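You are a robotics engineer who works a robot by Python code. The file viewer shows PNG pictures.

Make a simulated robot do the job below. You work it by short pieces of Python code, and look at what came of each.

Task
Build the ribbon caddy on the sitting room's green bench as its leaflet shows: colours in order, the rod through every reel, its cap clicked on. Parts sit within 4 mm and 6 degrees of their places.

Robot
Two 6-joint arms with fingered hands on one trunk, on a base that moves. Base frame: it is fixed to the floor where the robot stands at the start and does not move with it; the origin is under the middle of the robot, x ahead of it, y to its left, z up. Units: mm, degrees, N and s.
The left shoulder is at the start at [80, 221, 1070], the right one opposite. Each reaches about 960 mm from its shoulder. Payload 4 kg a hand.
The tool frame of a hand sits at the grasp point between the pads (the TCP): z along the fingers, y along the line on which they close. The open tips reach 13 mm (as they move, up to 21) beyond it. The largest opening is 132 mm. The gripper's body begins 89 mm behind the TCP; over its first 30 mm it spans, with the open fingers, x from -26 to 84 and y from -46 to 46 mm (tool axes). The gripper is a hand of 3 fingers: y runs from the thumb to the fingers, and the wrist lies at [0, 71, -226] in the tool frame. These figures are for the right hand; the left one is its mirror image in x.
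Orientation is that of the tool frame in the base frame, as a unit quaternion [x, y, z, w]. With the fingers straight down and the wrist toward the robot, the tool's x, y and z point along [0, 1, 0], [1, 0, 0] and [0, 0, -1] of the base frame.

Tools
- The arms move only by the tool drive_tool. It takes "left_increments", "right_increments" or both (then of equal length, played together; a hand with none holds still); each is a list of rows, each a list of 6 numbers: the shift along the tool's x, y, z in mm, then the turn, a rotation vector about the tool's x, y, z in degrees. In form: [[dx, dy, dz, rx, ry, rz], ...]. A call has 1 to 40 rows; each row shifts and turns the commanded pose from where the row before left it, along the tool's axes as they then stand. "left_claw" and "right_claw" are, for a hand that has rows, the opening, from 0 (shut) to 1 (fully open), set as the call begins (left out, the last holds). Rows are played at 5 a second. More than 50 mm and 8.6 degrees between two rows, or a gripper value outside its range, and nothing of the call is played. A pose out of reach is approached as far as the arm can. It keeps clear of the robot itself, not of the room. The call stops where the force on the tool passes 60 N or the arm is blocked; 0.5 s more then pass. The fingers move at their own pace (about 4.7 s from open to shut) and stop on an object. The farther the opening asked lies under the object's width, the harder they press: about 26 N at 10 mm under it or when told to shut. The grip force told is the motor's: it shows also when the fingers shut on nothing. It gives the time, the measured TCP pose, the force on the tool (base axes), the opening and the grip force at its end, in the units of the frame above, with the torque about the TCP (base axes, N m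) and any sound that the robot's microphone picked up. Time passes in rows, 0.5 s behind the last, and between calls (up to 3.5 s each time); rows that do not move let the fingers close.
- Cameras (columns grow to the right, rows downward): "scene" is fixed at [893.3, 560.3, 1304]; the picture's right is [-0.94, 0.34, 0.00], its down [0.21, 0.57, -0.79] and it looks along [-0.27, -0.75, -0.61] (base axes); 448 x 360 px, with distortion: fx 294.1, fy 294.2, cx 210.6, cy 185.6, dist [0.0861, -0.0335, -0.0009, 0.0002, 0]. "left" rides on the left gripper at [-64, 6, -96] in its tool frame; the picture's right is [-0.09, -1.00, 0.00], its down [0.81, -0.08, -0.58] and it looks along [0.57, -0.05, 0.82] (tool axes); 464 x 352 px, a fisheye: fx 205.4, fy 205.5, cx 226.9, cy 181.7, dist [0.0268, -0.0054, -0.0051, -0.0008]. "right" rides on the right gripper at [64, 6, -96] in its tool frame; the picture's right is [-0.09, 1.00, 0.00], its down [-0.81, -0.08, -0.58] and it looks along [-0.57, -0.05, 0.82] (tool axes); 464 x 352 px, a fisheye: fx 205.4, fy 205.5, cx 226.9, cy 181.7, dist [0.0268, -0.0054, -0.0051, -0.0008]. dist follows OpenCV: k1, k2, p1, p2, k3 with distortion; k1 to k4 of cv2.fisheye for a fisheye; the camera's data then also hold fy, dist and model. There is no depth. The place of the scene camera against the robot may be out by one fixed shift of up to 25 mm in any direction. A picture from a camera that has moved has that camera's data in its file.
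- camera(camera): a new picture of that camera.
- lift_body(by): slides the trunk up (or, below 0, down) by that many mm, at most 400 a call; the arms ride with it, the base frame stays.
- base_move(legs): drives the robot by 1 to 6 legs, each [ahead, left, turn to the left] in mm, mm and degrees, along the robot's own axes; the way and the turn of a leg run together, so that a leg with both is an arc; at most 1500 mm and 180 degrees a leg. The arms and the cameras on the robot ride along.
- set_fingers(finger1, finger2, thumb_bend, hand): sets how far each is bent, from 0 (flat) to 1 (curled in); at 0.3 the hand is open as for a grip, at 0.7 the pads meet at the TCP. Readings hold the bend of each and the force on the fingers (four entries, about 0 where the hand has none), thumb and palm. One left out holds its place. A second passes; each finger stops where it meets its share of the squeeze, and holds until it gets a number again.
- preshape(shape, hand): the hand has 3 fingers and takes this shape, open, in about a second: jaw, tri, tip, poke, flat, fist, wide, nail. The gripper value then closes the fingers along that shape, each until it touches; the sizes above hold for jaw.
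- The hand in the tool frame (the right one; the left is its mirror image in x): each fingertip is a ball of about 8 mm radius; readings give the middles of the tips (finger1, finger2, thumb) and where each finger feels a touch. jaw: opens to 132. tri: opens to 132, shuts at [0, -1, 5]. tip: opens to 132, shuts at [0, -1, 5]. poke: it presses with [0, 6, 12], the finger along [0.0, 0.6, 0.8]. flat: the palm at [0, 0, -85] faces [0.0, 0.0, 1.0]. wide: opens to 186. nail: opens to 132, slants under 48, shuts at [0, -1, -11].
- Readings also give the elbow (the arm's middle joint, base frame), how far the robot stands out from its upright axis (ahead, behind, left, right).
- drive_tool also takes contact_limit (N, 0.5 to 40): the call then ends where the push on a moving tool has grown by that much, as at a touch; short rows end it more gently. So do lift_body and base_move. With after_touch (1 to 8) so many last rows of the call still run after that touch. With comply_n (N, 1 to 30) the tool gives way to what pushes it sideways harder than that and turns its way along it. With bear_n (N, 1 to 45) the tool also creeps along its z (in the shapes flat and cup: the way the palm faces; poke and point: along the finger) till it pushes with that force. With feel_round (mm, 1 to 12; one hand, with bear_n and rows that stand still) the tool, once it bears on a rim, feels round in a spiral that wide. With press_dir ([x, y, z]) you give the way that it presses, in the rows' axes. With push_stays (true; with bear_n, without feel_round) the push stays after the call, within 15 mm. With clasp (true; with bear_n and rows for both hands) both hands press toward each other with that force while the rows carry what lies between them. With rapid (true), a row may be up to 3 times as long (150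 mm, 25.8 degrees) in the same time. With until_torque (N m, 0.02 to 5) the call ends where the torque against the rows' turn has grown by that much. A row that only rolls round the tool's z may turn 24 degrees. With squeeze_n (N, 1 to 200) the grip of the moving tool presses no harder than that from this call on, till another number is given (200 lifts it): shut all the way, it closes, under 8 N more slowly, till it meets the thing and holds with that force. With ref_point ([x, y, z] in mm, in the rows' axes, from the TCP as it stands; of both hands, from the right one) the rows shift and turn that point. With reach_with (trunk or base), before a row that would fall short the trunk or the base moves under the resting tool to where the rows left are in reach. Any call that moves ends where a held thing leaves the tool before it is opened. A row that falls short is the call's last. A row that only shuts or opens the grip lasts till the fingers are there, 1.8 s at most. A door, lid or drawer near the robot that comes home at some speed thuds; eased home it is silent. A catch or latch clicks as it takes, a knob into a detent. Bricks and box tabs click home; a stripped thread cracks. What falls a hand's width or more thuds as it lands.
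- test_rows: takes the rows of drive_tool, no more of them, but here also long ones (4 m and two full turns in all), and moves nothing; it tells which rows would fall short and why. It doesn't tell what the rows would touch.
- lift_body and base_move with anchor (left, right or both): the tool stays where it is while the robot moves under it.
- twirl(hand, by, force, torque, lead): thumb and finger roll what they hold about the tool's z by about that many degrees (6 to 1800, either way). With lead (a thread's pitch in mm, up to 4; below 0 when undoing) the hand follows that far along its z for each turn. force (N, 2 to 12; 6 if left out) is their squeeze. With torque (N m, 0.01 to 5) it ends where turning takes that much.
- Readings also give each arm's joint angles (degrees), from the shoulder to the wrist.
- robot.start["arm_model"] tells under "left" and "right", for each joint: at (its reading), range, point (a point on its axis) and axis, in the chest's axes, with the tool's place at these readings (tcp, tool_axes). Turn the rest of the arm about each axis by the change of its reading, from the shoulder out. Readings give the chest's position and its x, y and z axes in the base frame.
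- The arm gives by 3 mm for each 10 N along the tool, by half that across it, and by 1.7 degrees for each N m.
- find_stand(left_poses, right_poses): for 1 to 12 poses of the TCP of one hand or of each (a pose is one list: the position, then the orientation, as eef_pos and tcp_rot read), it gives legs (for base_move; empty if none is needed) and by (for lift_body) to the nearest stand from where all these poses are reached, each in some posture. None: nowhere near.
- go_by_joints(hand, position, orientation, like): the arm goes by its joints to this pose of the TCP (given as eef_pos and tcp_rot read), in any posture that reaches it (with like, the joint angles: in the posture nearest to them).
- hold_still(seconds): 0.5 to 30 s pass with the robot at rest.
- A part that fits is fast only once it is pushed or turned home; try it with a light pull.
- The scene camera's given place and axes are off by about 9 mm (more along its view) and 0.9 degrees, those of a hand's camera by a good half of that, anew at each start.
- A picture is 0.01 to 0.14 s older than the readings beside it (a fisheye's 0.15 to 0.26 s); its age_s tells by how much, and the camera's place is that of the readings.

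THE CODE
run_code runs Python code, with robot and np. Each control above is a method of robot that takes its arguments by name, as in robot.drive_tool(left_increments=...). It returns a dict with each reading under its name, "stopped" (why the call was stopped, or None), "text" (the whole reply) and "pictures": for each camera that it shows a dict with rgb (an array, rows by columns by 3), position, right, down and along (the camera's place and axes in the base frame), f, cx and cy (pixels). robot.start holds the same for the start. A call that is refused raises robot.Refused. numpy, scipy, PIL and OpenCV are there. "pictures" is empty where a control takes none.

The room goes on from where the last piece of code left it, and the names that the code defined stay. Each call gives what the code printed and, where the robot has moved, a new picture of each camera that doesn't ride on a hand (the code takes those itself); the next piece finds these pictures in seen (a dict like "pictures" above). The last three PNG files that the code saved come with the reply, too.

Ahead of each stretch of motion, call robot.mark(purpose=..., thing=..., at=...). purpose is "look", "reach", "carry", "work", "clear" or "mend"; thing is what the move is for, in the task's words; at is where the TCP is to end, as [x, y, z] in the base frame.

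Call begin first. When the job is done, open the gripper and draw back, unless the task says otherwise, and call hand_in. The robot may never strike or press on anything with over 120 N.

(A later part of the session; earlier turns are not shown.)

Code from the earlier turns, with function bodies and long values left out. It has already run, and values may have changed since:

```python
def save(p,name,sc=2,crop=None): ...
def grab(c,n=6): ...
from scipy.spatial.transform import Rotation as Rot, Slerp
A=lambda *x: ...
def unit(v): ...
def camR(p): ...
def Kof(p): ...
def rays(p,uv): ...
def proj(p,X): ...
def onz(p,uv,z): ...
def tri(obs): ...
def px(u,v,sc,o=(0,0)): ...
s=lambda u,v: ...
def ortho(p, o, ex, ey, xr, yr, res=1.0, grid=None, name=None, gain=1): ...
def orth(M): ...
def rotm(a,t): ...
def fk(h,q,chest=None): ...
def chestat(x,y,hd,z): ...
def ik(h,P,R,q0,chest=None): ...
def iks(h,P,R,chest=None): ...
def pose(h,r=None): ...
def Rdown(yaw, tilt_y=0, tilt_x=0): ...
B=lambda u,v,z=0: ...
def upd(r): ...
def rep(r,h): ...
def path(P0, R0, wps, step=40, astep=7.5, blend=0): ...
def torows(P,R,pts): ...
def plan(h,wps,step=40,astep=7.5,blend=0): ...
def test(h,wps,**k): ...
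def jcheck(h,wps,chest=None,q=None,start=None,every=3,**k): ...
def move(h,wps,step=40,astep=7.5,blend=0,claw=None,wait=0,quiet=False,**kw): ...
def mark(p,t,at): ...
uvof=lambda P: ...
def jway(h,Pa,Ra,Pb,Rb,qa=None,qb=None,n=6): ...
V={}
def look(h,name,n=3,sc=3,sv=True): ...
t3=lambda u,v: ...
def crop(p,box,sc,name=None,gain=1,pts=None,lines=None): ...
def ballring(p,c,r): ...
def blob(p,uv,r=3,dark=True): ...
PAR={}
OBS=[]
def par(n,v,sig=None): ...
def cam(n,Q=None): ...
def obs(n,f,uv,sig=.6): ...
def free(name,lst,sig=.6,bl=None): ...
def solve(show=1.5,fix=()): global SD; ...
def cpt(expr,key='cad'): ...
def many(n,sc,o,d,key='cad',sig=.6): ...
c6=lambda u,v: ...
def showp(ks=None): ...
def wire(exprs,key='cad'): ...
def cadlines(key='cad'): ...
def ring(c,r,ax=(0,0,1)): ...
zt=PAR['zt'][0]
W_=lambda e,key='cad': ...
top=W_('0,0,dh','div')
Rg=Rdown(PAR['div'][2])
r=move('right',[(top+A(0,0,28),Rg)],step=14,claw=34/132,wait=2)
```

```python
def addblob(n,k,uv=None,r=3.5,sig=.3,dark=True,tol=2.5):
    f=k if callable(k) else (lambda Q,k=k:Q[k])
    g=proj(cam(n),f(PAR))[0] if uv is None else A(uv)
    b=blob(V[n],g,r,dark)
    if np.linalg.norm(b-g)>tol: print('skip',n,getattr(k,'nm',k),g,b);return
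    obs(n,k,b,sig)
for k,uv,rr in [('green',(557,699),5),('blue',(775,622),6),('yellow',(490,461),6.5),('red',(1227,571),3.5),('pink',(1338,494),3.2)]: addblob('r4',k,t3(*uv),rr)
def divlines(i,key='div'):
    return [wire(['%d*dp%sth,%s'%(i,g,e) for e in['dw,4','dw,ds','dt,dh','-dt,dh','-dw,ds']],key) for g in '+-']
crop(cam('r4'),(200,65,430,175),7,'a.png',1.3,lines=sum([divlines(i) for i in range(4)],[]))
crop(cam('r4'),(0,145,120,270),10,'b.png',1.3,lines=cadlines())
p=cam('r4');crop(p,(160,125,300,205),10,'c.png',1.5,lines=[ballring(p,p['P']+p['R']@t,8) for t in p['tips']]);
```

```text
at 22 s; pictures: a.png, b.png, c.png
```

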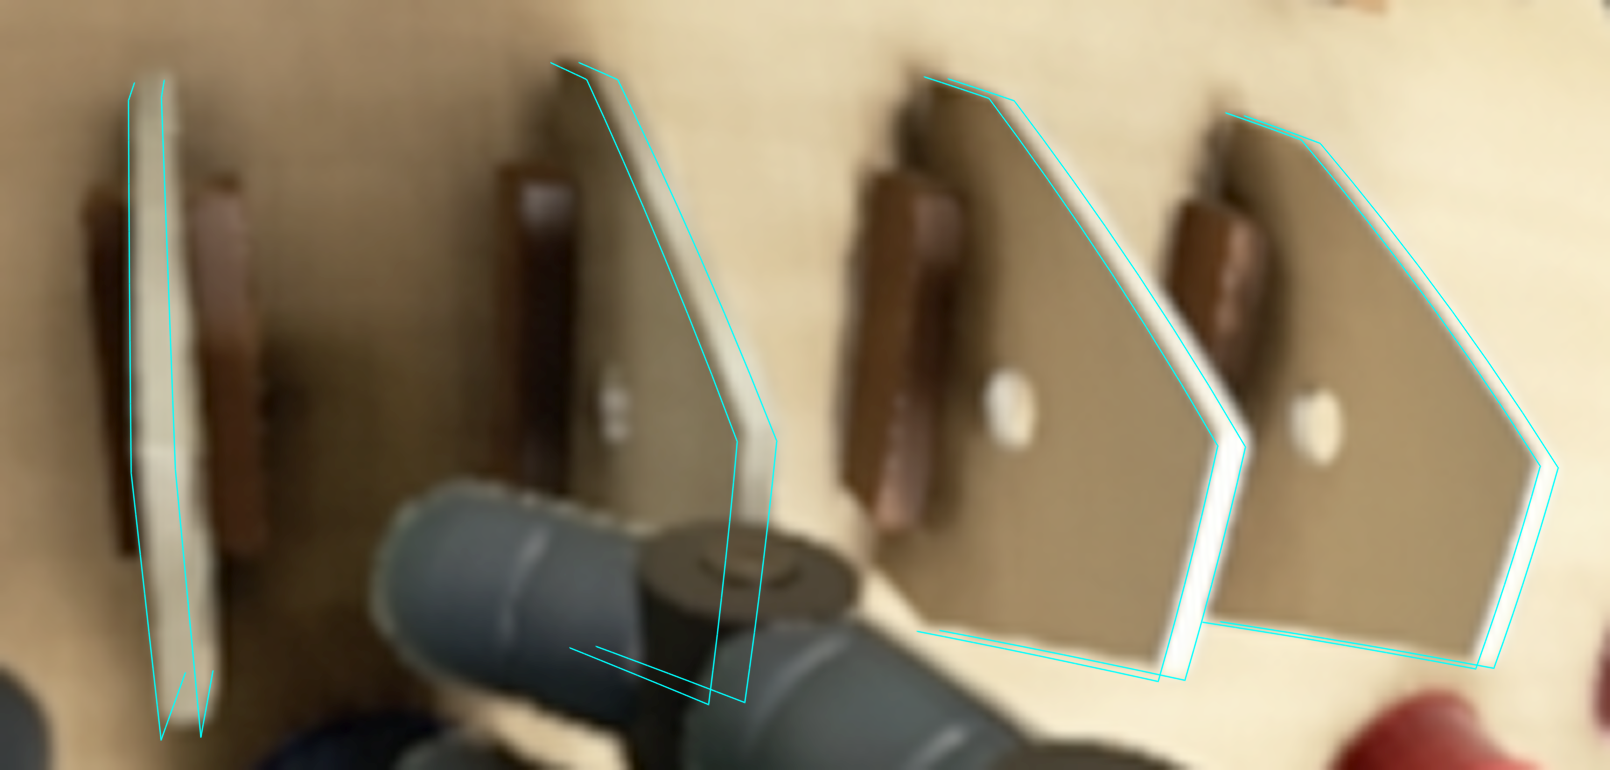

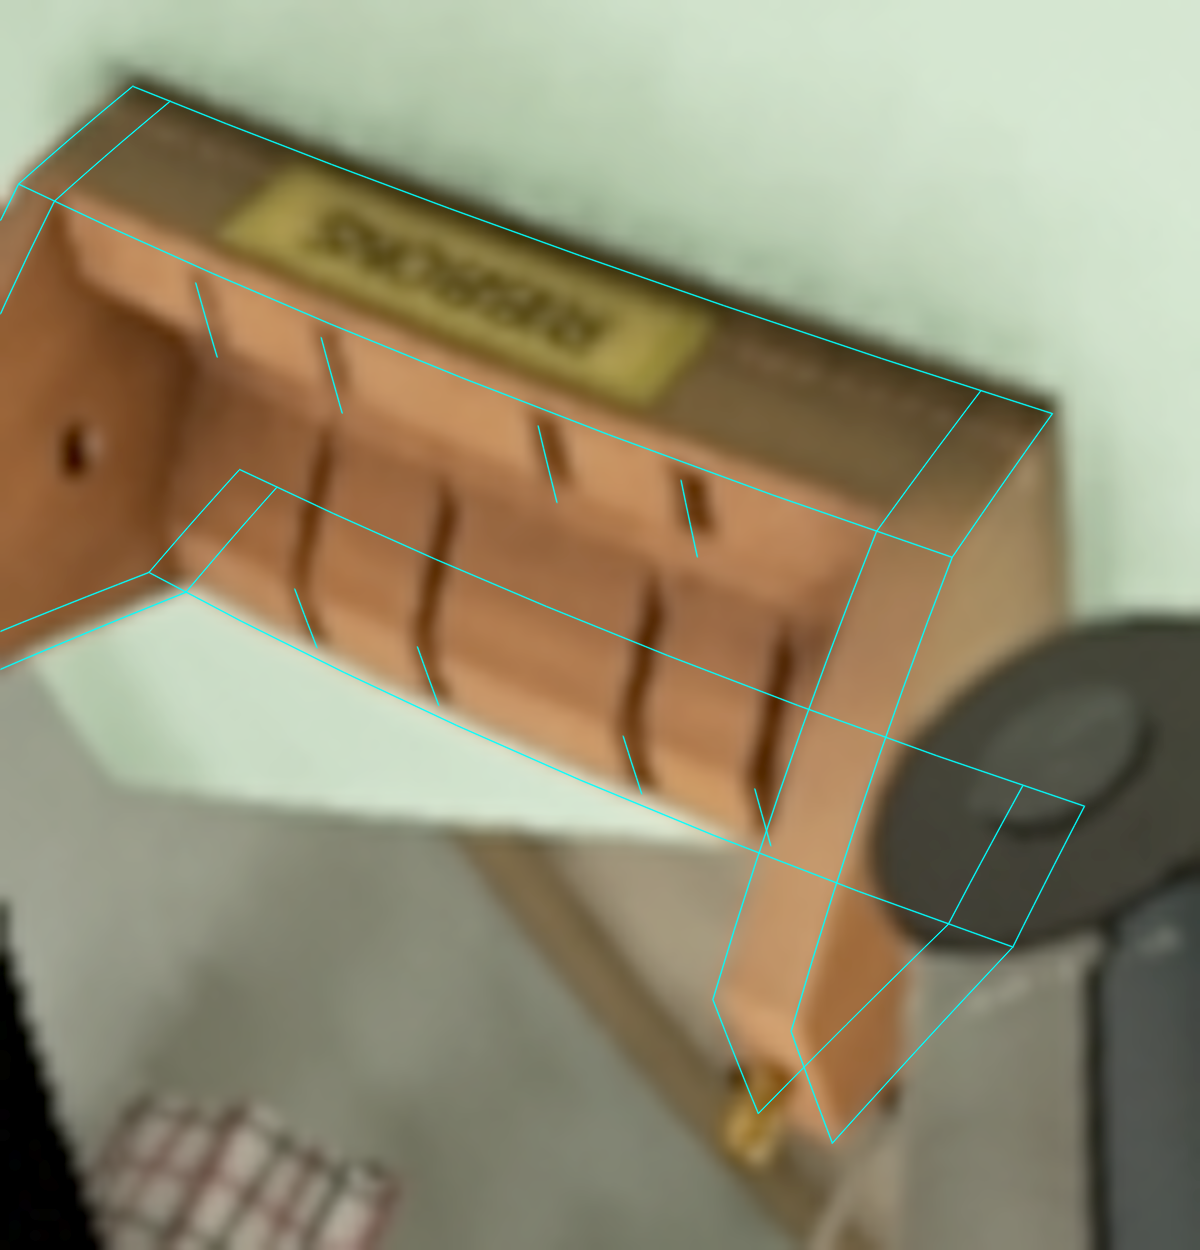

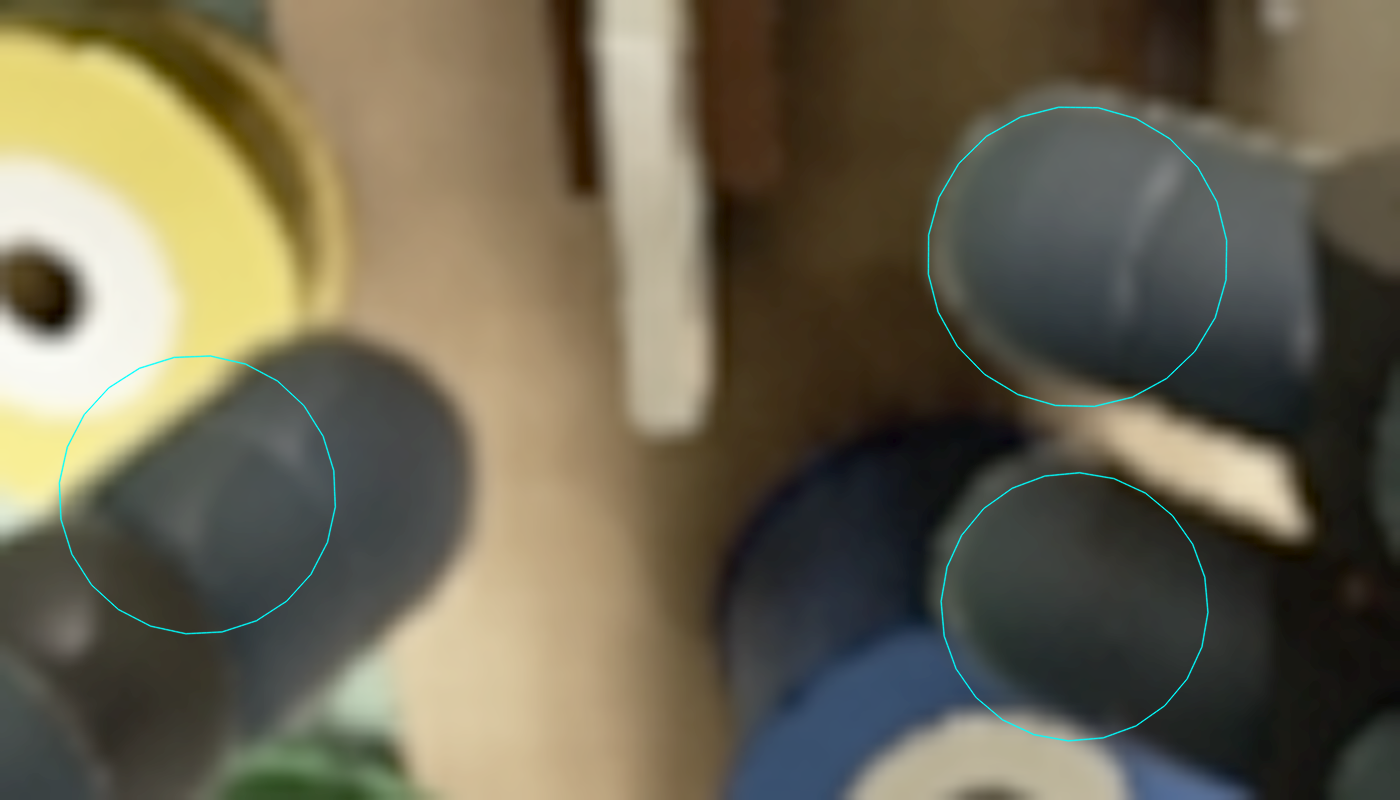

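```python
many('r4',7,(200,65),{'0,dt,dh':(163,450),'0,-dt,dh':(189,728),'dp,dt,dh':(760,428),'2*dp,dt,dh':(1234,436),'2*dp,-dt,dh':(1172,668),'3*dp,dt,dh':(1549,465),'3*dp,-dt,dh':(1485,662),'2*dp-th,0,dhh':(1010,409,.3),'3*dp-th,0,dhh':(1317,427,.3),'dp-th,0,dhh':(614,408),'0,dw,ds':(156,85,1),'2*dp,dw,ds':(1005,95,1),'3*dp,dw,ds':(1315,142,1)},'div')
many('r4',10,(0,145),{'L,-W,0':(135,75),'-L,-W,0':(1058,398),'L-T,-W,Hs':(58,192),'L-T,W,Hs':(190,586),'L-T,0,Hh':(80,450),'a4,-Ws,Hs':(203,280),'a3,-Ws,Hs':(328,332),'a2,-Ws,Hs':(543,415),'a1,-Ws,Hs':(688,470),'a4,Ws,Hs':(320,641),'a3,Ws,Hs':(443,699),'a2,Ws,Hs':(647,787),'a1,Ws,Hs':(775,838,1),'T-L,-Wt,Hw':(713,985),'-L,-Wt,Hw':(797,1018),'T/2-L,0,Hp':(748,1140)})
# fingertip balls of the two fingers as weak points in the tool frame
def tipobs(n,t,uv,sig=1.5):
    p=V[n];X=p['P']+p['R']@A(t);f=lambda Q,X=X:X;f.nm='tip';obs(n,f,uv,sig)
tipobs('r4',(12,23.8,5),px(1082,240,10,(160,125)),2);tipobs('r4',(-12,23.8,5),px(1068,582,10,(160,125)),2)
solve();showp()
p=cam('r4')
def intool(p,uv,x):
    o=p['R'].T@(p['position']-p['P']);d=p['R'].T@rays(p,uv)[0];return o+d*(x-o[0])/d[0]
for nm,uv,x in [('f tip',px(1082,240,10,(160,125)),12),('f dip',t3(921,438),22),('f pip',t3(1083,549),23),('th tip',px(330,475,10,(160,125)),0),('th ip',t3(322,665),11),('th ring',t3(505,570),0),('th ring',t3(497,562),8)]: print(nm,intool(p,uv,x))
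```

```text
rms 0.49361538536142535
l1  [0.91 1.59]
cam_scene [-8.08  8.45 -2.75  0.15  0.95 -0.03] [4.2  3.24 4.99 0.2  0.26 0.29]
cam_left [-0.37  2.09 -3.51 -0.1   0.21  0.25] [1.94 1.94 2.42 0.22 0.17 0.19]
cam_right [-0.39  0.92  4.23 -0.44  0.15 -0.36] [0.96 0.96 1.87 0.13 0.14 0.16]
odo0 [-1.53  0.99  0.01] [1.15 1.37 0.11]
zt [758.63] [1.79]
cad [698.83   0.57  31.97] [1.28 1.36 0.24]
L [99.76] [0.54]
T [11.76] [0.47]
W [43.16] [0.43]
Hs [30.82] [0.65]
Hw [87.28] [0.83]
Wt [13.75] [0.5]
Hh [44.35] [0.79]
a1 [-55.05] [0.73]
a2 [-28.63] [0.62]
a3 [17.33] [0.54]
a4 [48.48] [0.6]
Ws [39.38] [0.33]
Hp [99.24] [0.92]
green [ 527.37 -148.57  795.51] [0.94 0.8  1.71]
blue [ 514.34 -247.19  803.6 ] [0.92 0.7  1.79]
yellow [ 615.6  -203.51  779.47] [0.89 0.85 1.8 ]
red [ 381.02 -429.85  792.34] [1.62 1.22 2.04]
pink [ 365.01 -521.21  788.29] [1.41 1.37 2.  ]
tcA [784.72 300.79] [2.27 2.68]
tcB [ 235.07 -507.67] [2.06 2.37]
div [ 602.99 -274.62 -124.35] [0.92 0.73 0.22]
dp [55.2] [0.36]
dw [39.66] [0.45]
dt [14.13] [0.19]
dh [82.54] [1.19]
dhh [39.23] [1.37]
ds [24.97] [1.7]
th [1.94] [0.25]
f tip [12.   23.56  4.35]
f dip [ 22.    38.07 -14.37]
f pip [ 23.    47.97 -45.14]
th tip [ -0.   -19.46   5.22]
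th ip [ 11.   -46.99 -43.95]
th ring [ -0.   -30.74 -10.31]
th ring [  8.   -27.9  -18.87]
at 22 s; pictures: none, as the robot has not moved
```

```python
top=W_('0,0,dh','div');Rg=Rdown(PAR['div'][2])
Pg=top+A(0,0,-3)-Rg[:,1]*0.5
r=move('right',[(Pg,Rg)],step=8,claw=20/132,squeeze_n=15)
print(Pg)
def grip(h,w,n=1,**kw):
    r=upd(robot.drive_tool(**{h+'_increments':[[0]*6]*n,h+'_claw':w/132},**kw));rep(r,h);print(r[h+'_fingertips'],r[h+'_bend']);return r
r=grip('right',0,1,squeeze_n=15);print(r['text'])
R5=look('right','r5',n=5)
```

```text
right stop: None t 23.3 P [ 602.9 -273.9  838. ] F [0.8, 0.1, 0.1] w 21.7 gf 0.2 ff [0.0, 0.1, 0.1, 0.1, 0.0, 0.0] q [1.7, 18.7, 0.0, 79.0, 40.1, -96.1, 94.9]
    {"right joints allow a turn about the tool's z of": [70.0, -30.0]}
[ 603.27 -274.21  838.17]
right stop: None t 25.0 P [ 602.3 -275.6  839.4] F [-0.3, -0.3, 0.0] w 2.5 gf 14.6 ff [6.4, 6.6, 0.1, 0.0, 12.7, 0.0] q [1.8, 18.8, 0.0, 79.0, 40.1, -96.1, 95.0]
    {'left_mean force': [-0.09, 0.12, 0.19], 'right_mean force': [-0.24, -0.05, 0.13], 'right_touch': [[11.9, 1.7, 4.7], [-12.5, 1.0, 5.1], [0.1, -2.9, 2.8]], "right joints allow a turn about the tool's z of": [70.0, -30.0]}
[[11.9, 7.2, 5.3], [-12.1, 7.6, 4.7], [0.4, -8.4, 3.5]] [0.71, 0.71, 0.69]
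clock: 25.0
left_eef_pos: [752.5, 219.1, 959.7]
left_tcp_rot: [0.869, -0.495, 0.0, 0.002]
left_wrist_force: [-1.2, 0.2, 0.3]
left_mean force: [-0.09, 0.12, 0.19]
left_ft_torque: [-0.01, 0.02, 0.01]
left_grip_width: 132.0
left_grasp_force: 0.0
left_shape: jaw
left_bend: [0.3, 0.3, 0.3]
left_finger forces: [0.0, 0.1, 0.0, 0.0, 0.1, 0.1]
left_fingertips: [[-11.0, 74.5, 5.5], [12.5, 73.9, 5.0], [-0.6, -74.4, 3.2]]
left_joint angles: [7.9, -1.5, 0.0, 125.8, -32.2, -97.4, -136.5]
left_elbow: [414.1, 311.9, 1026.5]
right_eef_pos: [602.3, -275.6, 839.4]
right_tcp_rot: [0.955, -0.296, -0.002, 0.001]
right_wrist_force: [-0.3, -0.3, 0.0]
right_mean force: [-0.24, -0.05, 0.13]
right_ft_torque: [-0.01, -0.03, 0.01]
right_grip_width: 2.5
right_grasp_force: 14.6
right_shape: jaw
right_bend: [0.71, 0.71, 0.69]
right_finger forces: [6.4, 6.6, 0.1, 0.0, 12.7, 0.0]
right_fingertips: [[11.9, 7.2, 5.3], [-12.1, 7.6, 4.7], [0.4, -8.4, 3.5]]
right_touch: [[11.9, 1.7, 4.7], [-12.5, 1.0, 5.1], [0.1, -2.9, 2.8]]
right_joint angles: [1.8, 18.8, 0.0, 79.0, 40.1, -96.1, 95.0]
right_elbow: [277.8, -138.0, 1058.7]
right joints allow a turn about the tool's z of: [70.0, -30.0]
trunk travel left (down, up): [-653.0, 187.0]
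robot x, y, heading: [201.1, 177.9, -32.8]
stands out: [674.0, 290.0, 411.0, 295.0]
chest position: [204.9, 179.4, 1400.5]
chest axes: [[0.8411, -0.5409, -0.0023], [0.5409, 0.8411, 0.0], [0.002, -0.0012, 1.0]]
at 25 s; pictures: scene, r5.png
```

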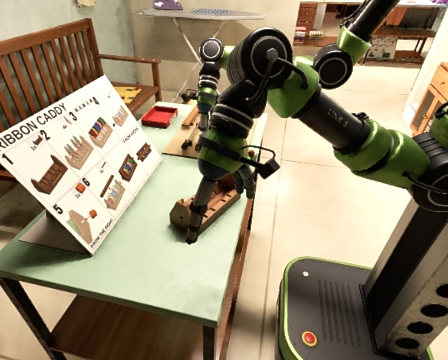

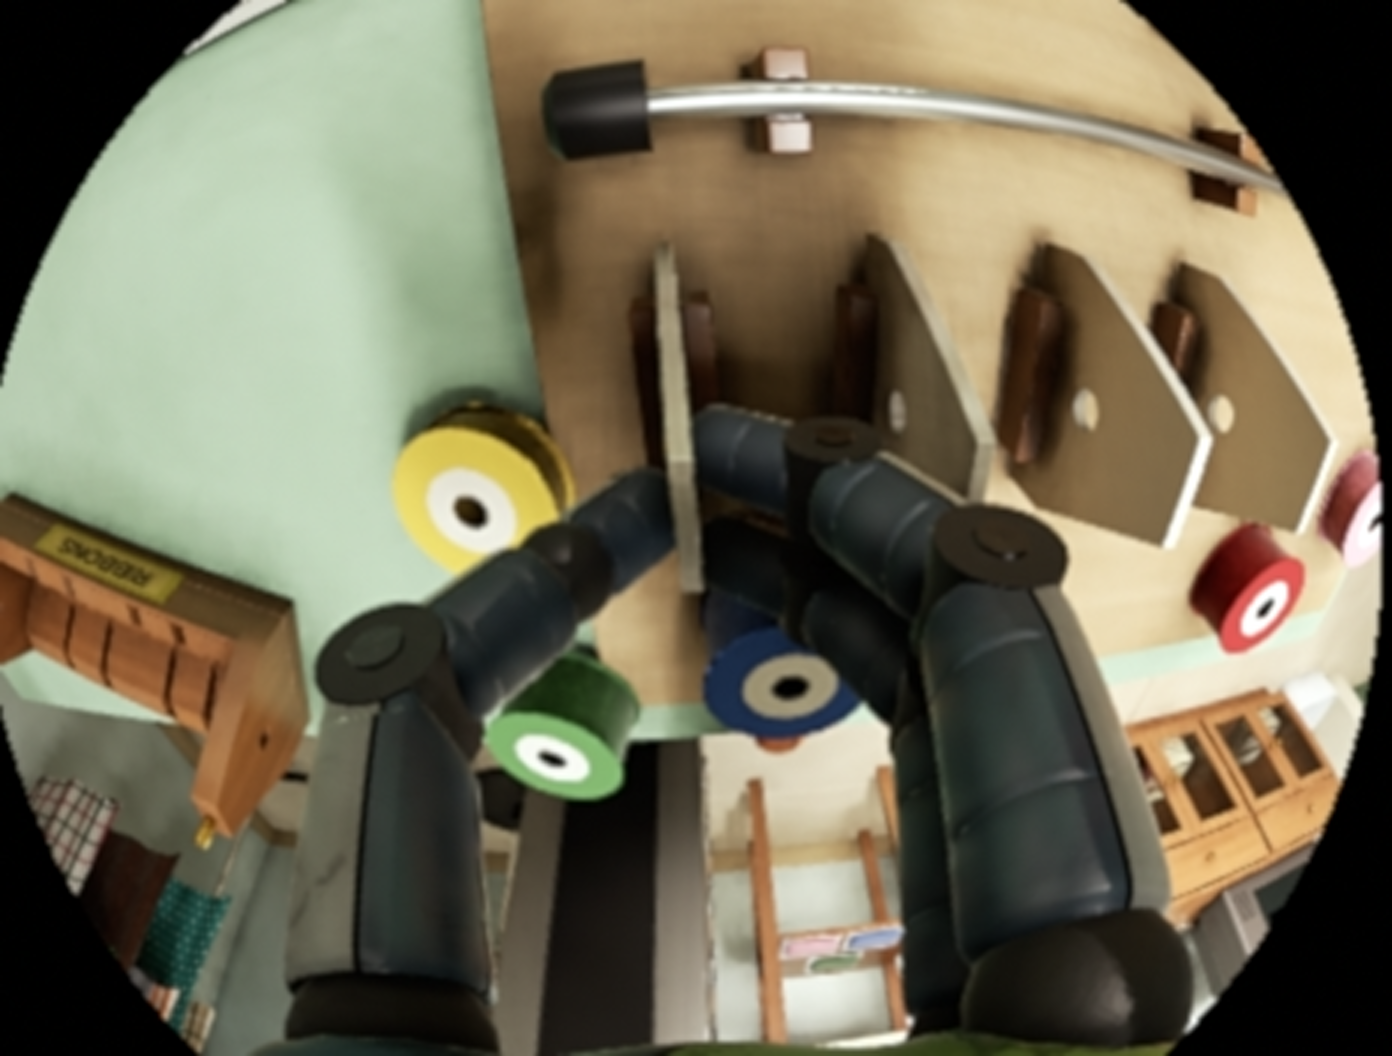

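```python
for n in['r3','r4','r5']: p=V[n];print(n,p['P'],p['position']-p['R']@A(63.5,6,-95.7))
EST={h:pose(h) for h in['left','right']}
EST['right']=(A(602.8,-274.5,838.5),Rg)
def plan(h,wps,step=40,astep=7.5,blend=0):
    P,R=EST[h];return torows(P,R,path(P,R,wps,step,astep,blend))
def setest(h,P=None,R=None,k=.25):
    Pm,Rm=pose(h)
    if P is None or np.linalg.norm(Pm-P)>4: EST[h]=(Pm,Rm)
    else: EST[h]=(P+k*(Pm-P),Rot.from_rotvec(.5*Rot.from_matrix(Rm@R.T).as_rotvec()).as_matrix()@R)
def rep(r,h):
    P,R=pose(h,r)
    print(h,'stop:',r['stopped'],'t',r.get('clock'),'P',P,'F',r.get(h+'_mean force',r[h+'_wrist_force']),'T',r[h+'_ft_torque'],'w',r[h+'_grip_width'],'ff',r[h+'_finger forces'],'q',r[h+'_joint angles'])
    ex={k:v for k,v in r.items() if k not in robot.start and 'mean force' not in k and 'joints allow' not in k}
    if ex: print('   ',ex)
def move(h,wps,step=40,astep=7.5,blend=0,claw=None,wait=0,quiet=False,**kw):
    rows=plan(h,wps,step,astep,blend)+[[0]*6]*wait
    Pe,Re=path(*EST[h],wps,step,astep,blend)[-1]
    for i in range(0,len(rows),40):
        a={h+'_increments':rows[i:i+40]}
        if claw is not None: a[h+'_claw']=float(claw)
        r=upd(robot.drive_tool(**a,**kw))
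        if r['stopped']: break
    if r['stopped'] or 'bear_n' in kw or 'comply_n' in kw: setest(h)
    else: setest(h,Pe,Re)
    if not quiet or r['stopped']: rep(r,h);print('    off',pose(h)[0]-Pe,Rot.from_matrix(pose(h)[1]@Re.T).as_rotvec(degrees=True))
    return r
def C(a,b,h): return W_('%f,%f,%f'%(a,b,h))
def Cinv(P):
    x,y,t=PAR['cad'];return rotm(A(0,0,1),-np.radians(t))@(A(P)-A(x,y,PAR['zt'][0]))
g=lambda k:PAR[k][0]
Rp=Rdown(PAR['cad'][2]-180);P=EST['right'][0]
mark('carry','first divider',C(g('a4'),0,85))
r=move('right',[(P+A(0,0,24),None)],step=8)
if not r['stopped']:
    r=move('right',[(P+A(0,0,70),None),(C(-60,-70,195),Rdown(-140)),(C(g('a4'),0,195),Rp),(C(g('a4'),0,122),Rp)],step=30,blend=50,wait=1)
look('right','r6',n=5);look('left','l3',n=5);
```

```text
r3 [ 606.8 -262.   965.6] [ 606.53 -263.57  965.68]
r4 [ 600.8 -274.1  867.5] [ 601.92 -275.83  868.34]
r5 [ 602.3 -275.6  839.4] [ 603.1  -274.41  839.19]
right stop: None t 26.1 P [ 604.4 -275.   862.1] F [-0.3, -0.8, 0.0] T [0.0, 0.02, 0.01] w 2.2 ff [6.5, 6.7, 0.0, 0.0, 13.2, 0.0] q [1.8, 19.1, 0.0, 82.4, 40.5, -99.0, 97.4]
    {'right_touch': [[12.0, 0.4, 4.0], [-12.0, 1.1, 3.9], [0.6, -3.0, 2.7]]}
    off [ 1.6 -0.5 -0.4] [-0.04  0.25 -0.09]
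right stop: None t 29.9 P [741.   25.5 880.8] F [0.1, -0.8, 0.0] T [-0.03, -0.01, 0.01] w 2.8 ff [6.7, 6.9, 0.0, 0.0, 13.5, 0.0] q [-36.8, 24.1, 0.0, 78.0, 18.9, -66.5, 150.0]
    {'right_touch': [[11.7, 1.0, 4.0], [-12.5, 1.3, 3.8], [-0.1, -3.6, 2.7]]}
    off [ 1.04 -0.74  0.17] [-0.21 -0.14 -0.02]
at 30 s; pictures: scene, r6.png, l3.png
```

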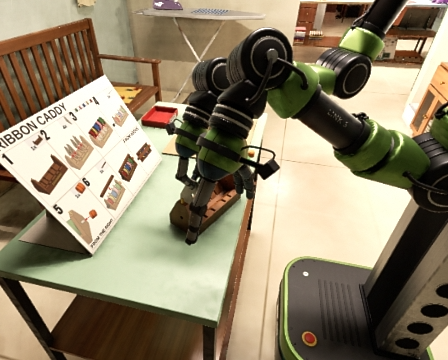

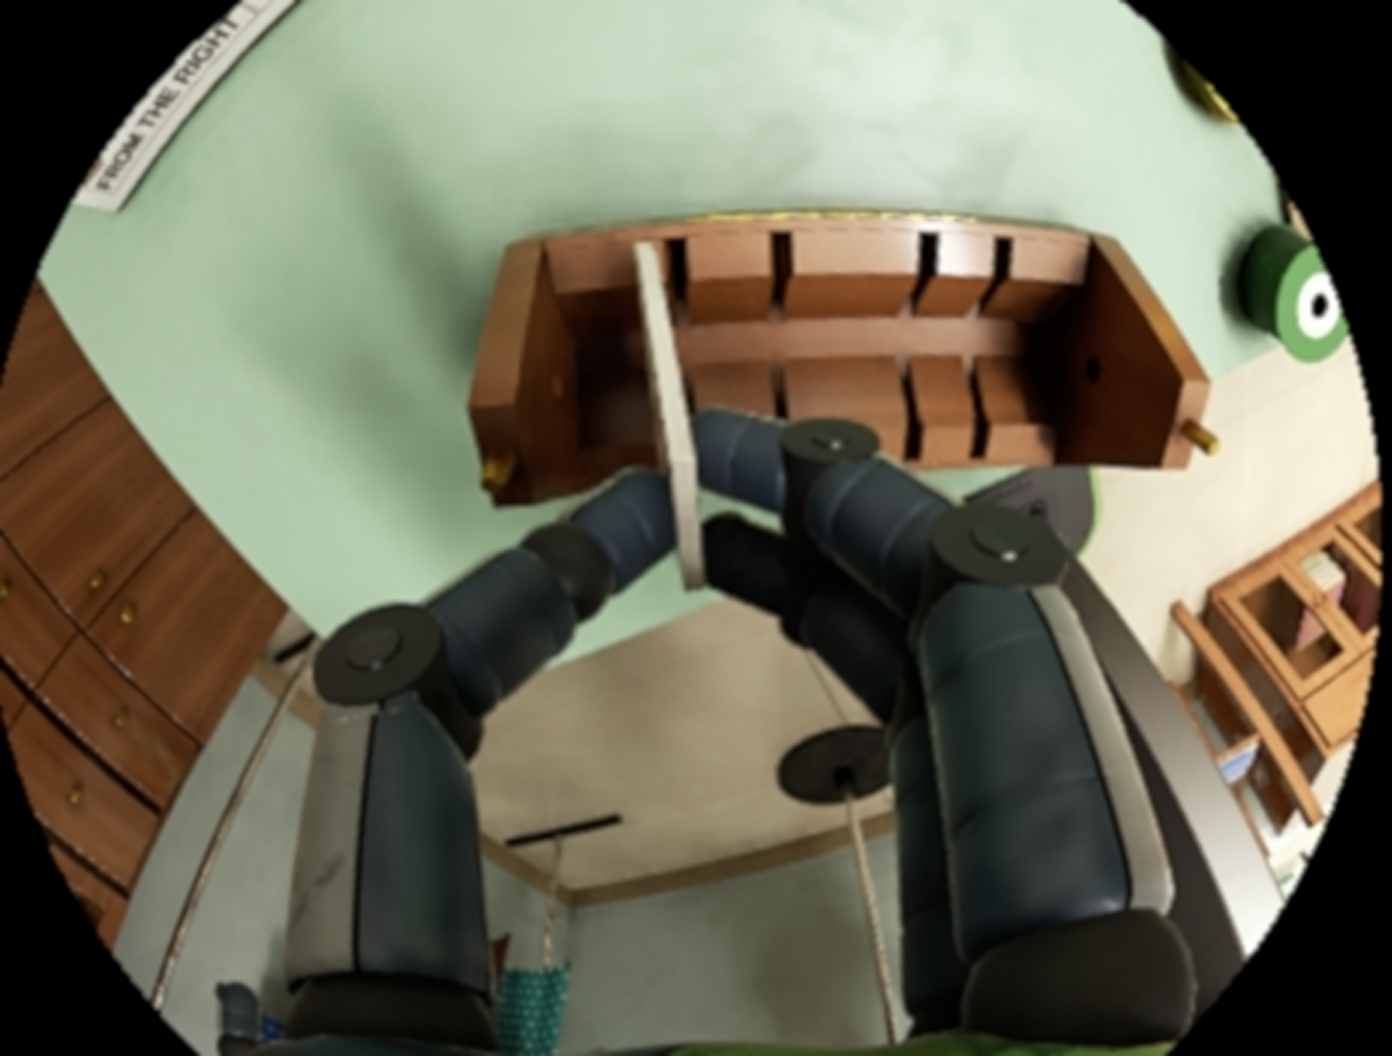

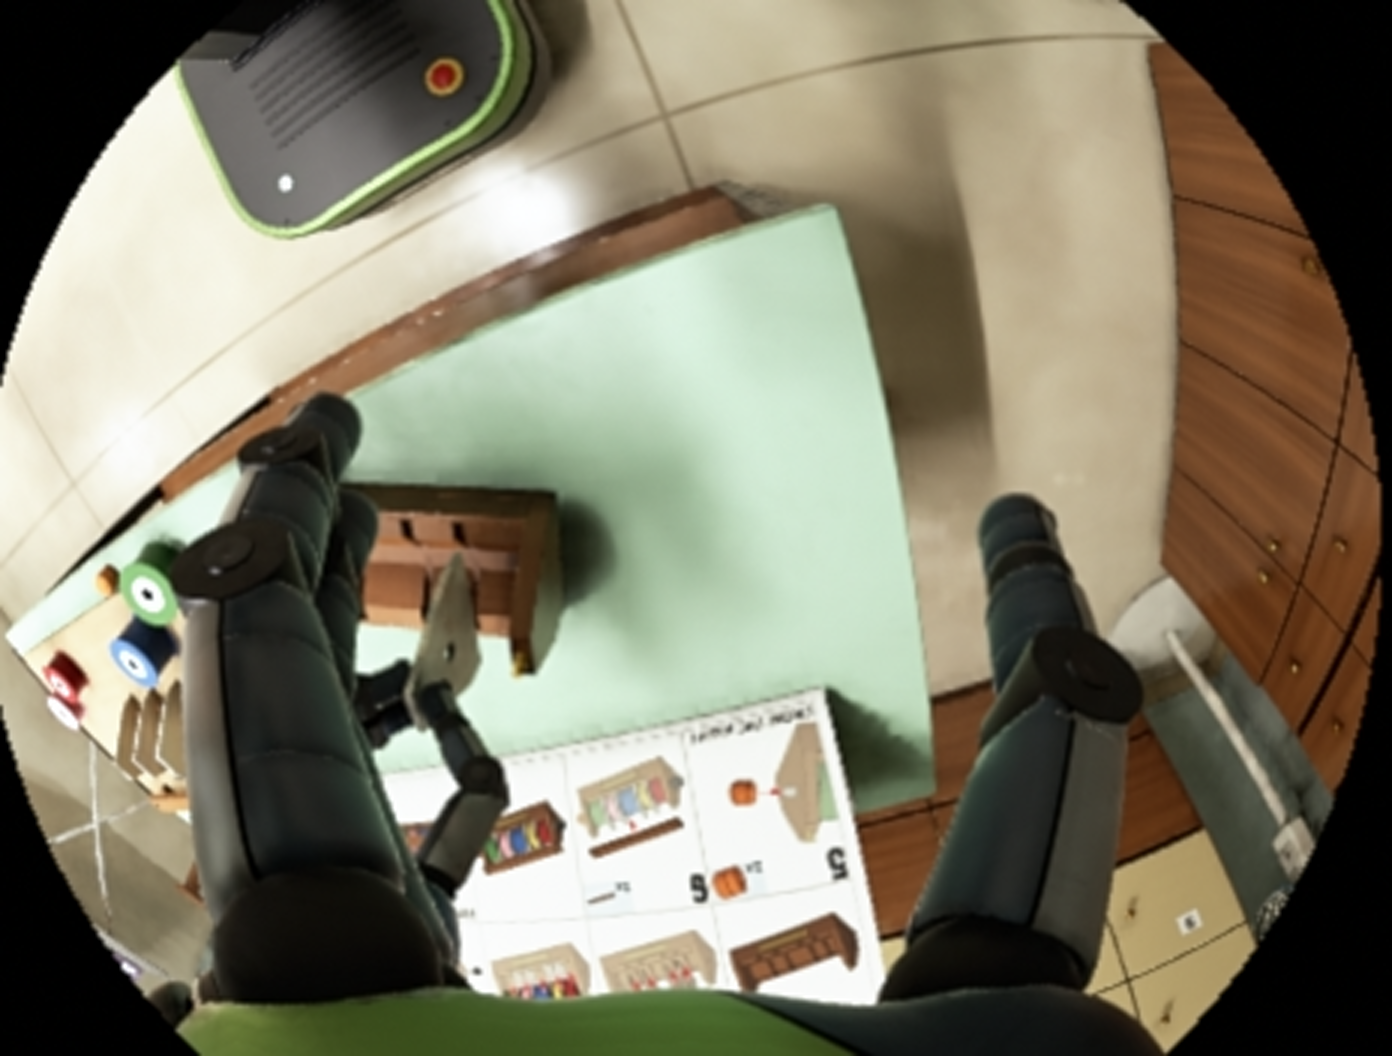

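```python
crop(cam('r6'),(150,62,290,202),10,'a.png',1.4,lines=cadlines())
crop(cam('r6'),(285,62,415,172),10,'b.png',1.4,lines=cadlines())
crop(cam('l3'),(110,150,210,255),11,'c.png',1.4,lines=cadlines());
```

```text
at 30 s; pictures: a.png, b.png, c.png
```

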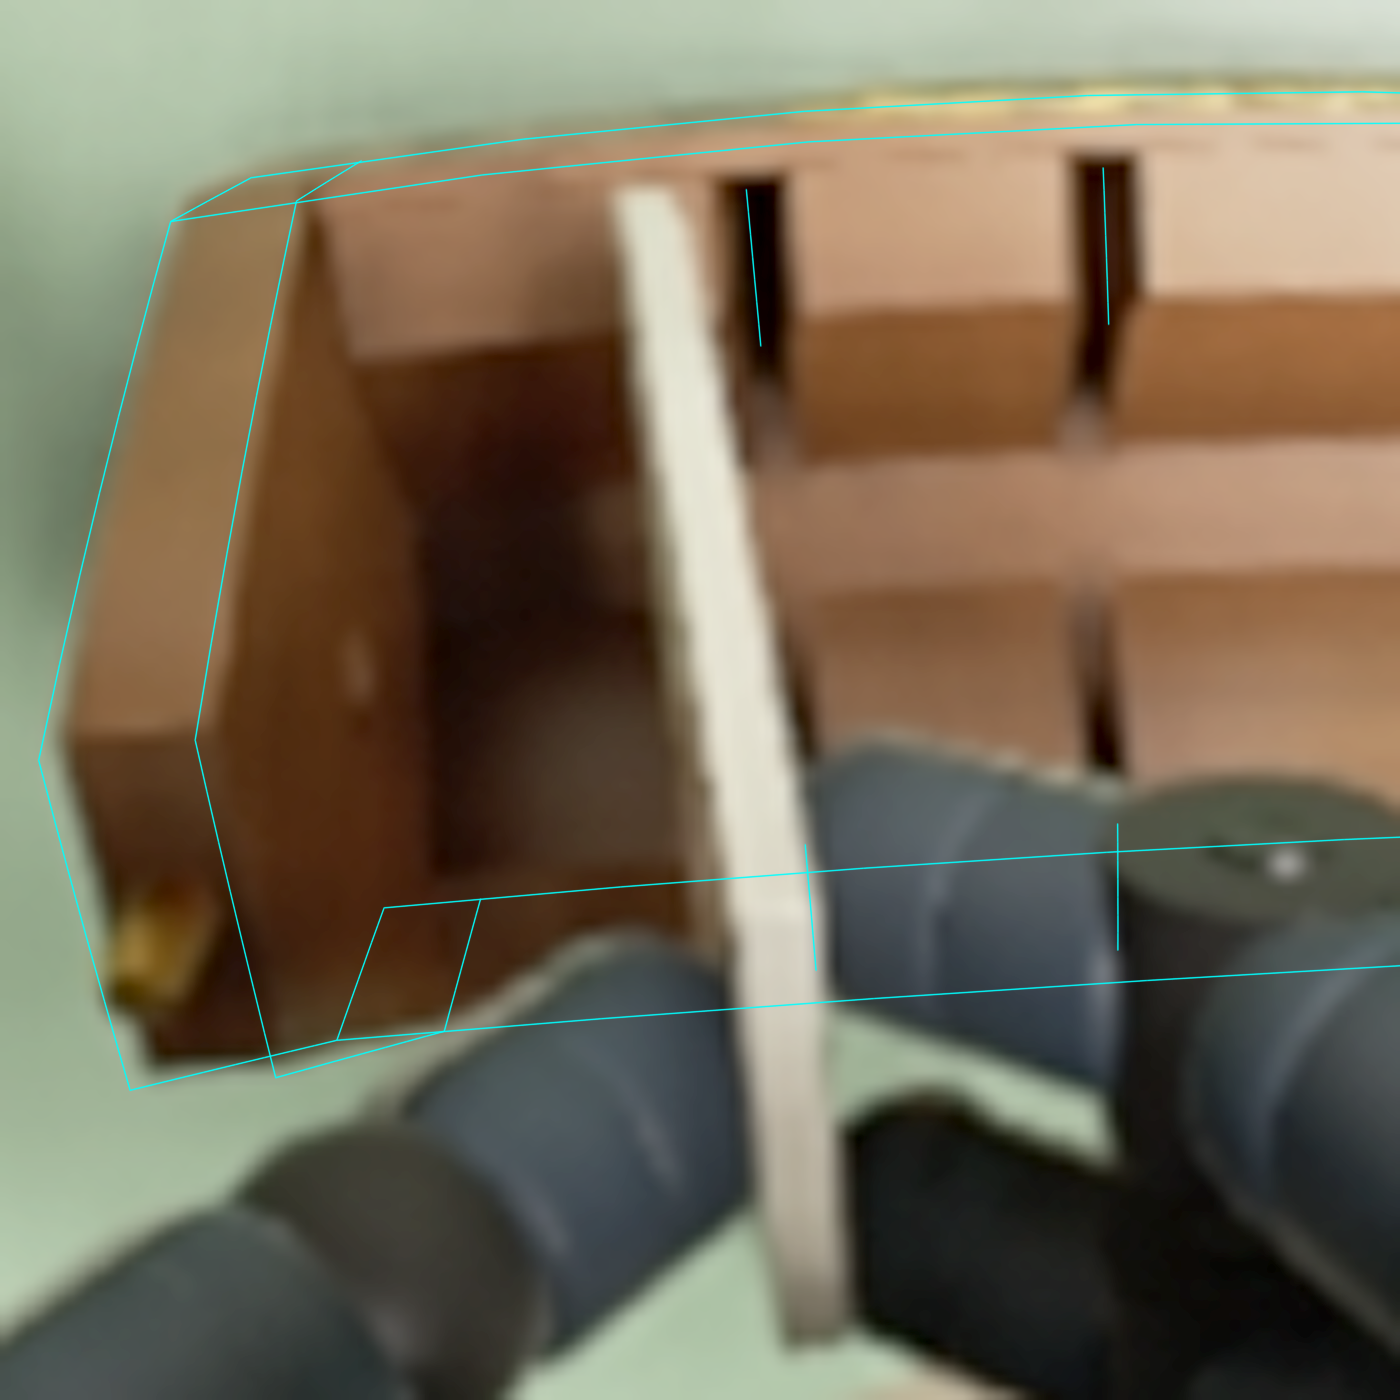

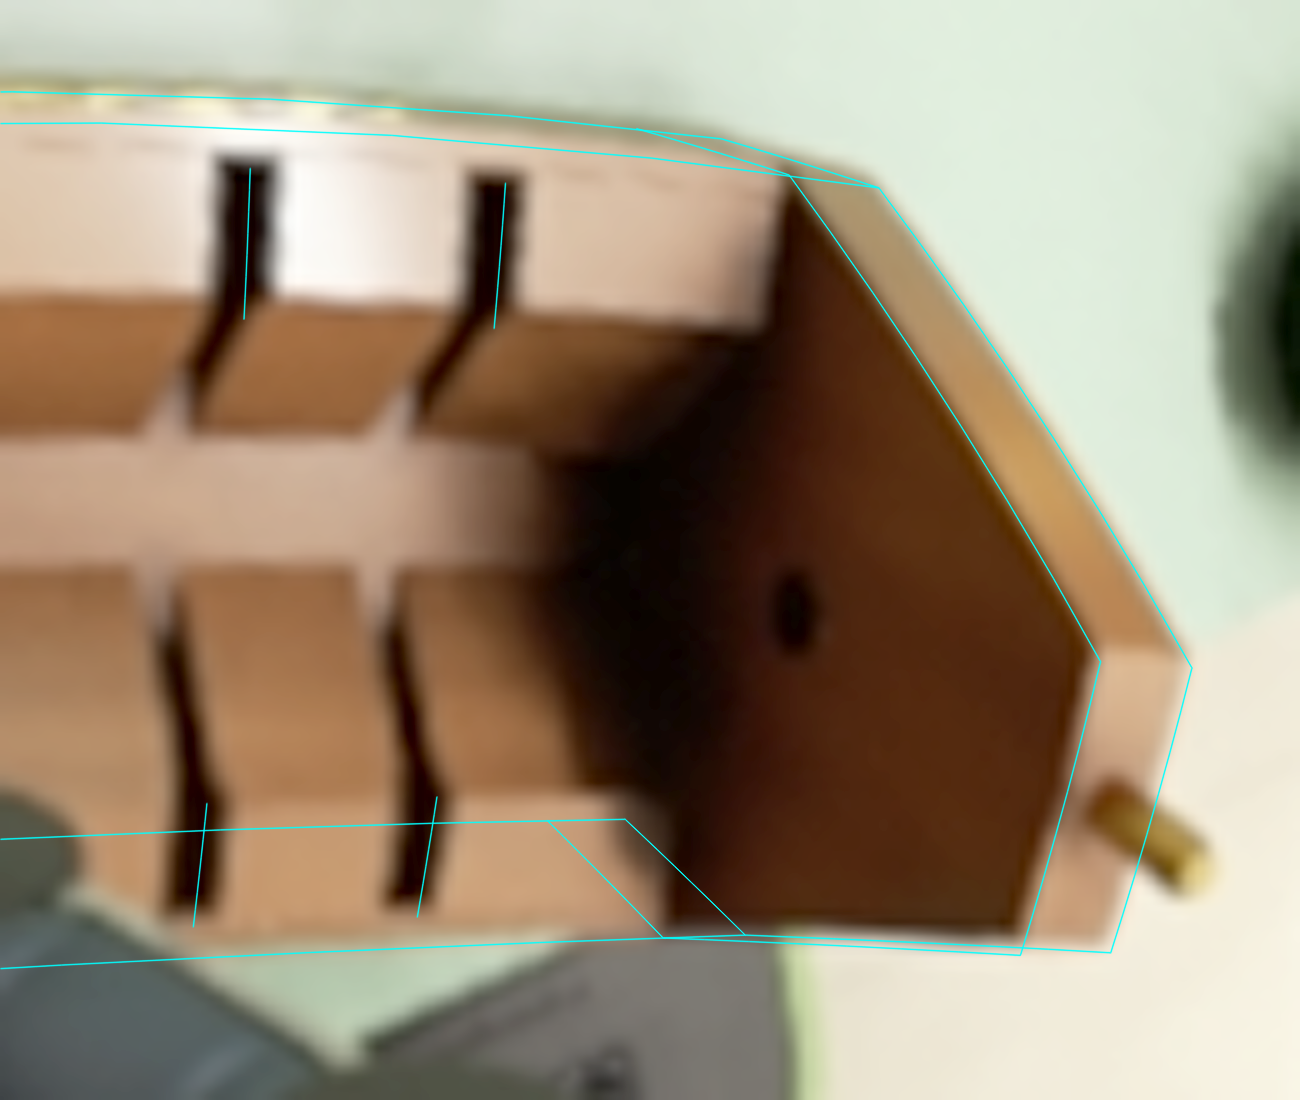

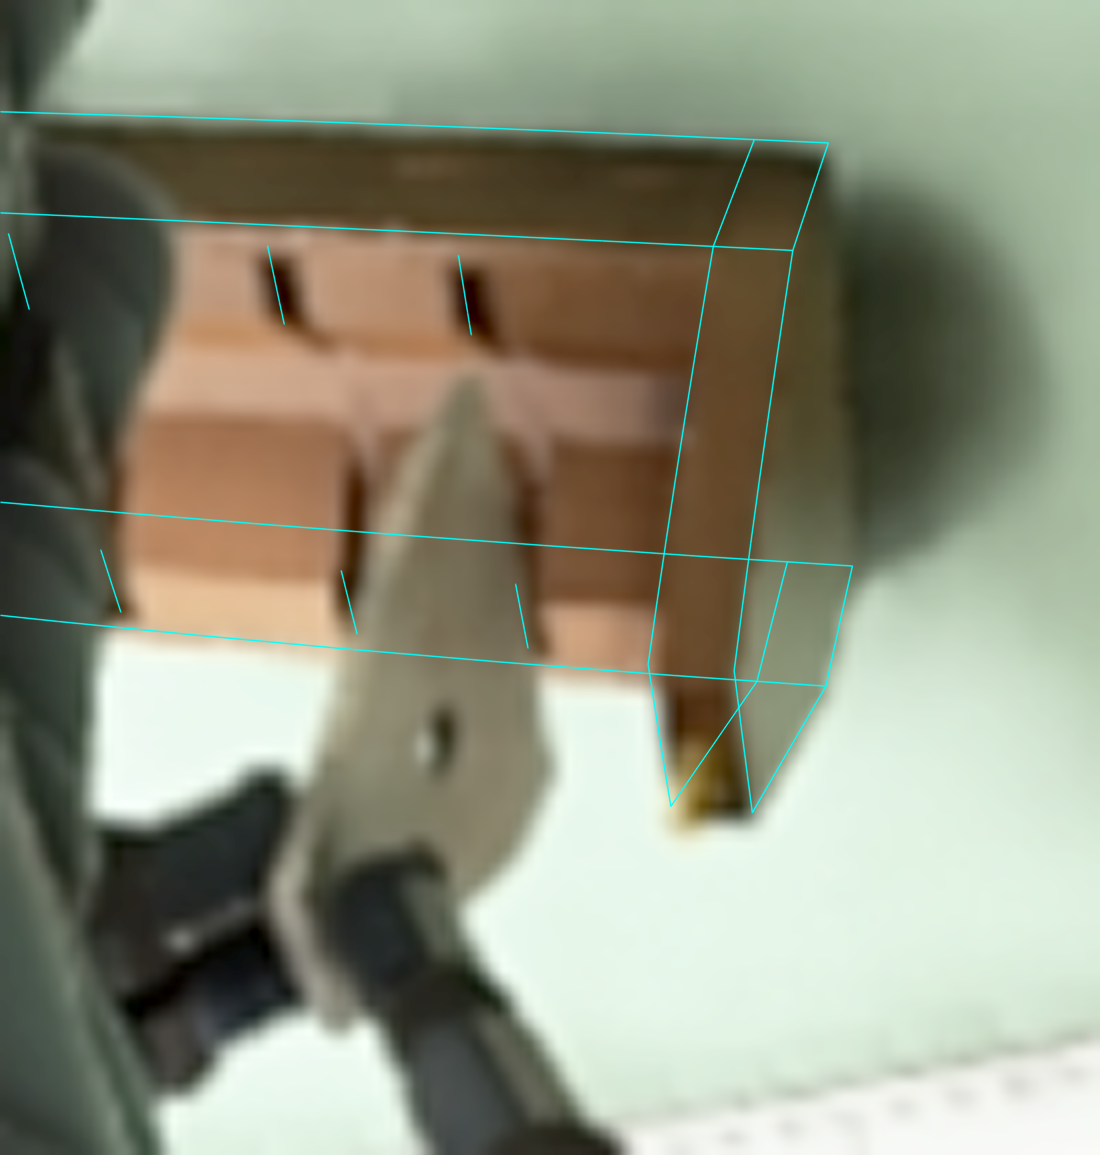

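```python
par('Wi',26.);par('Wf',8.);par('Hf',8.,3);par('sw',2.6)
many('r6',10,(150,62),{'L,-W,Hs':(183,202),'L-T,-W,Hs':(312,186),'L,-Wt,Hw':(62,740),'L-T,-Wt,Hw':(215,724),'L,Wt,Hw':(150,1072),'L-T,-Wi,Hs':(356,360),'L-T,0,Hh':(358,680,1),'L-T/2,0,Hp':(140,980),
  'a4+sw,-Ws,Hs':(718,178,.4),'a4-sw,-Ws,Hs':(786,174,.4),'a3+sw,-Ws,Hs':(1070,157,.4),'a3-sw,-Ws,Hs':(1138,155,.4),'a4-sw,-Wi,Hs':(798,318),'a3+sw,-Wi,Hs':(1076,302),'a3-sw,-Wi,Hs':(1143,298),'a3,-Wf,Hf':(1085,447),'a3,Wf,Hf':(1088,578)})
many('r6',10,(285,62),{'T-L,-W,Hs':(787,163),'-L,-W,Hs':(876,177),'T-L,-Wt,Hw':(1091,648),'-L,-Wt,Hw':(1188,655),'T-L,Wt,Hw':(1016,940),'-L,Wt,Hw':(1108,940),'T-L,W,Hs':(663,928),'T-L,0,Hh':(795,612,.3),'T/2-L,0,Hp':(1190,868),'T/2-L,0,Hw':(1108,803),'T-L,-Wi,Hs':(762,329),
  'a2+sw,-Ws,Hs':(217,155,.4),'a2-sw,-Ws,Hs':(278,157,.4),'a1+sw,-Ws,Hs':(470,171,.4),'a1-sw,-Ws,Hs':(525,174,.4),'a2,Ws,Hs':(190,915,.4),'a1,Ws,Hs':(410,908,.4),'a2,Wi,Hs':(203,800),'a1,Wi,Hs':(428,797),'a2,-Wf,Hf':(167,435),'a2,Wf,Hf':(156,565),'a1,-Wf,Hf':(388,438),'a1,Wf,Hf':(378,565)})
many('l3',11,(110,150),{'L,W,0':(830,155),'L,-Wt,Hw':(757,822),'a4,Ws,Hs':(465,265),'a3,Ws,Hs':(274,256),'L-T/2,0,Hp':(690,808)})
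addblob('r6','green',t3(1320,305),4.5)
for k,uv,rr in [('green',(552,760),5),('blue',(790,686),6),('yellow',(470,511),7),('red',(1266,608),3.5)]: addblob('r5',k,t3(*uv),rr)
addblob('r5',cpt('-L,0,Hh'),t3(263,741),3,.5)
def opt(expr,key):
    code=compile(expr,'','eval');names=code.co_names
    def f(Q):
        v=A(eval(code,{k:Q[k][0] for k in names}));o=Q[key]
        return o[:3]+Rot.from_euler('ZYX',o[3:],degrees=True).apply(v)
    f.nm=key+':'+expr;return f
def manyo(n,sc,o,d,key,sig=.6):
    for e,uv in d.items(): obs(n,opt(e,key),px(uv[0],uv[1],sc,o),uv[2] if len(uv)>2 else sig)
par('hd1',np.r_[C(52,0,82),32,0,0]);par('db',35,2)
manyo('r6',10,(150,62),{'0,-dt,dh-dhh':(778,908),'0,dt,dh-dhh':(817,1352),'0,-dw,ds-dhh':(645,205,1.2)},'hd1')
manyo('l3',11,(110,150),{'th,0,0':(437,742),'0,dt,dh-dhh':(288,885,1),'0,-dt,dh-dhh':(338,1030,1),'0,dw,-db':(470,372,1),'th,-dw,-db':(556,770,1)},'hd1')
solve();showp()
print(Cinv(PAR['hd1'][:3]),Cinv(opt('0,0,-db','hd1')(PAR)),Cinv(opt('0,0,dh-dhh','hd1')(PAR)),Cinv(EST['right'][0]),PAR['v_r6'])
```

```text
rms 0.5100023203592052
l1  [0.89 1.61]
r4 tip [1.41 0.88]
r6 cad:L-T,-Wi,Hs [-1.47  0.57]
cam_scene [-7.94  7.76 -0.09  0.19  0.89  0.15] [3.56 3.02 3.83 0.19 0.23 0.26]
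cam_left [-1.77  2.79 -2.86 -0.19  0.26  0.37] [1.3  1.7  1.86 0.2  0.16 0.14]
cam_right [-1.1   0.9   3.36 -0.41  0.24 -0.24] [0.7  0.88 1.51 0.09 0.09 0.1 ]
odo0 [-1.37  0.52  0.02] [1.12 1.35 0.11]
zt [759.78] [1.69]
cad [699.14  -0.78  31.78] [0.82 0.83 0.13]
L [99.22] [0.32]
T [11.93] [0.27]
W [43.26] [0.25]
Hs [30.41] [0.59]
Hw [86.9] [0.65]
Wt [13.71] [0.19]
Hh [43.81] [0.66]
a1 [-54.04] [0.3]
a2 [-28.02] [0.25]
a3 [17.77] [0.22]
a4 [48.66] [0.27]
Ws [39.42] [0.16]
Hp [98.59] [0.71]
green [ 528.37 -148.55  796.  ] [0.76 0.65 1.6 ]
blue [ 515.21 -247.12  804.42] [0.83 0.65 1.66]
yellow [ 616.36 -203.82  780.58] [0.71 0.7  1.67]
red [ 381.5  -429.37  793.64] [1.56 1.02 1.86]
pink [ 365.34 -520.97  789.48] [1.27 1.17 1.84]
tcA [785.22 298.59] [1.55 1.85]
tcB [ 235.77 -507.08] [1.96 2.16]
div [ 603.83 -274.58 -124.43] [0.77 0.63 0.16]
dp [55.07] [0.31]
dw [39.47] [0.39]
dt [14.06] [0.16]
dh [82.52] [1.05]
dhh [39.56] [1.21]
ds [25.33] [1.54]
th [1.93] [0.24]
Wi [26.21] [0.25]
Wf [7.21] [0.27]
Hf [10.34] [0.88]
sw [3.] [0.12]
hd1 [745.89  24.07 845.33  32.29  -5.69  -1.2 ] [0.97 1.09 1.67 0.76 0.74 0.83]
db [34.11] [1.45]
[52.83 -3.5  85.55] [56.21 -4.18 51.61] [ 48.56  -2.63 128.28] [ 49.05   1.18 120.89] [ 0.08  0.11  0.94 -0.    0.03 -0.02]
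at 30 s; pictures: none, as the robot has not moved
```

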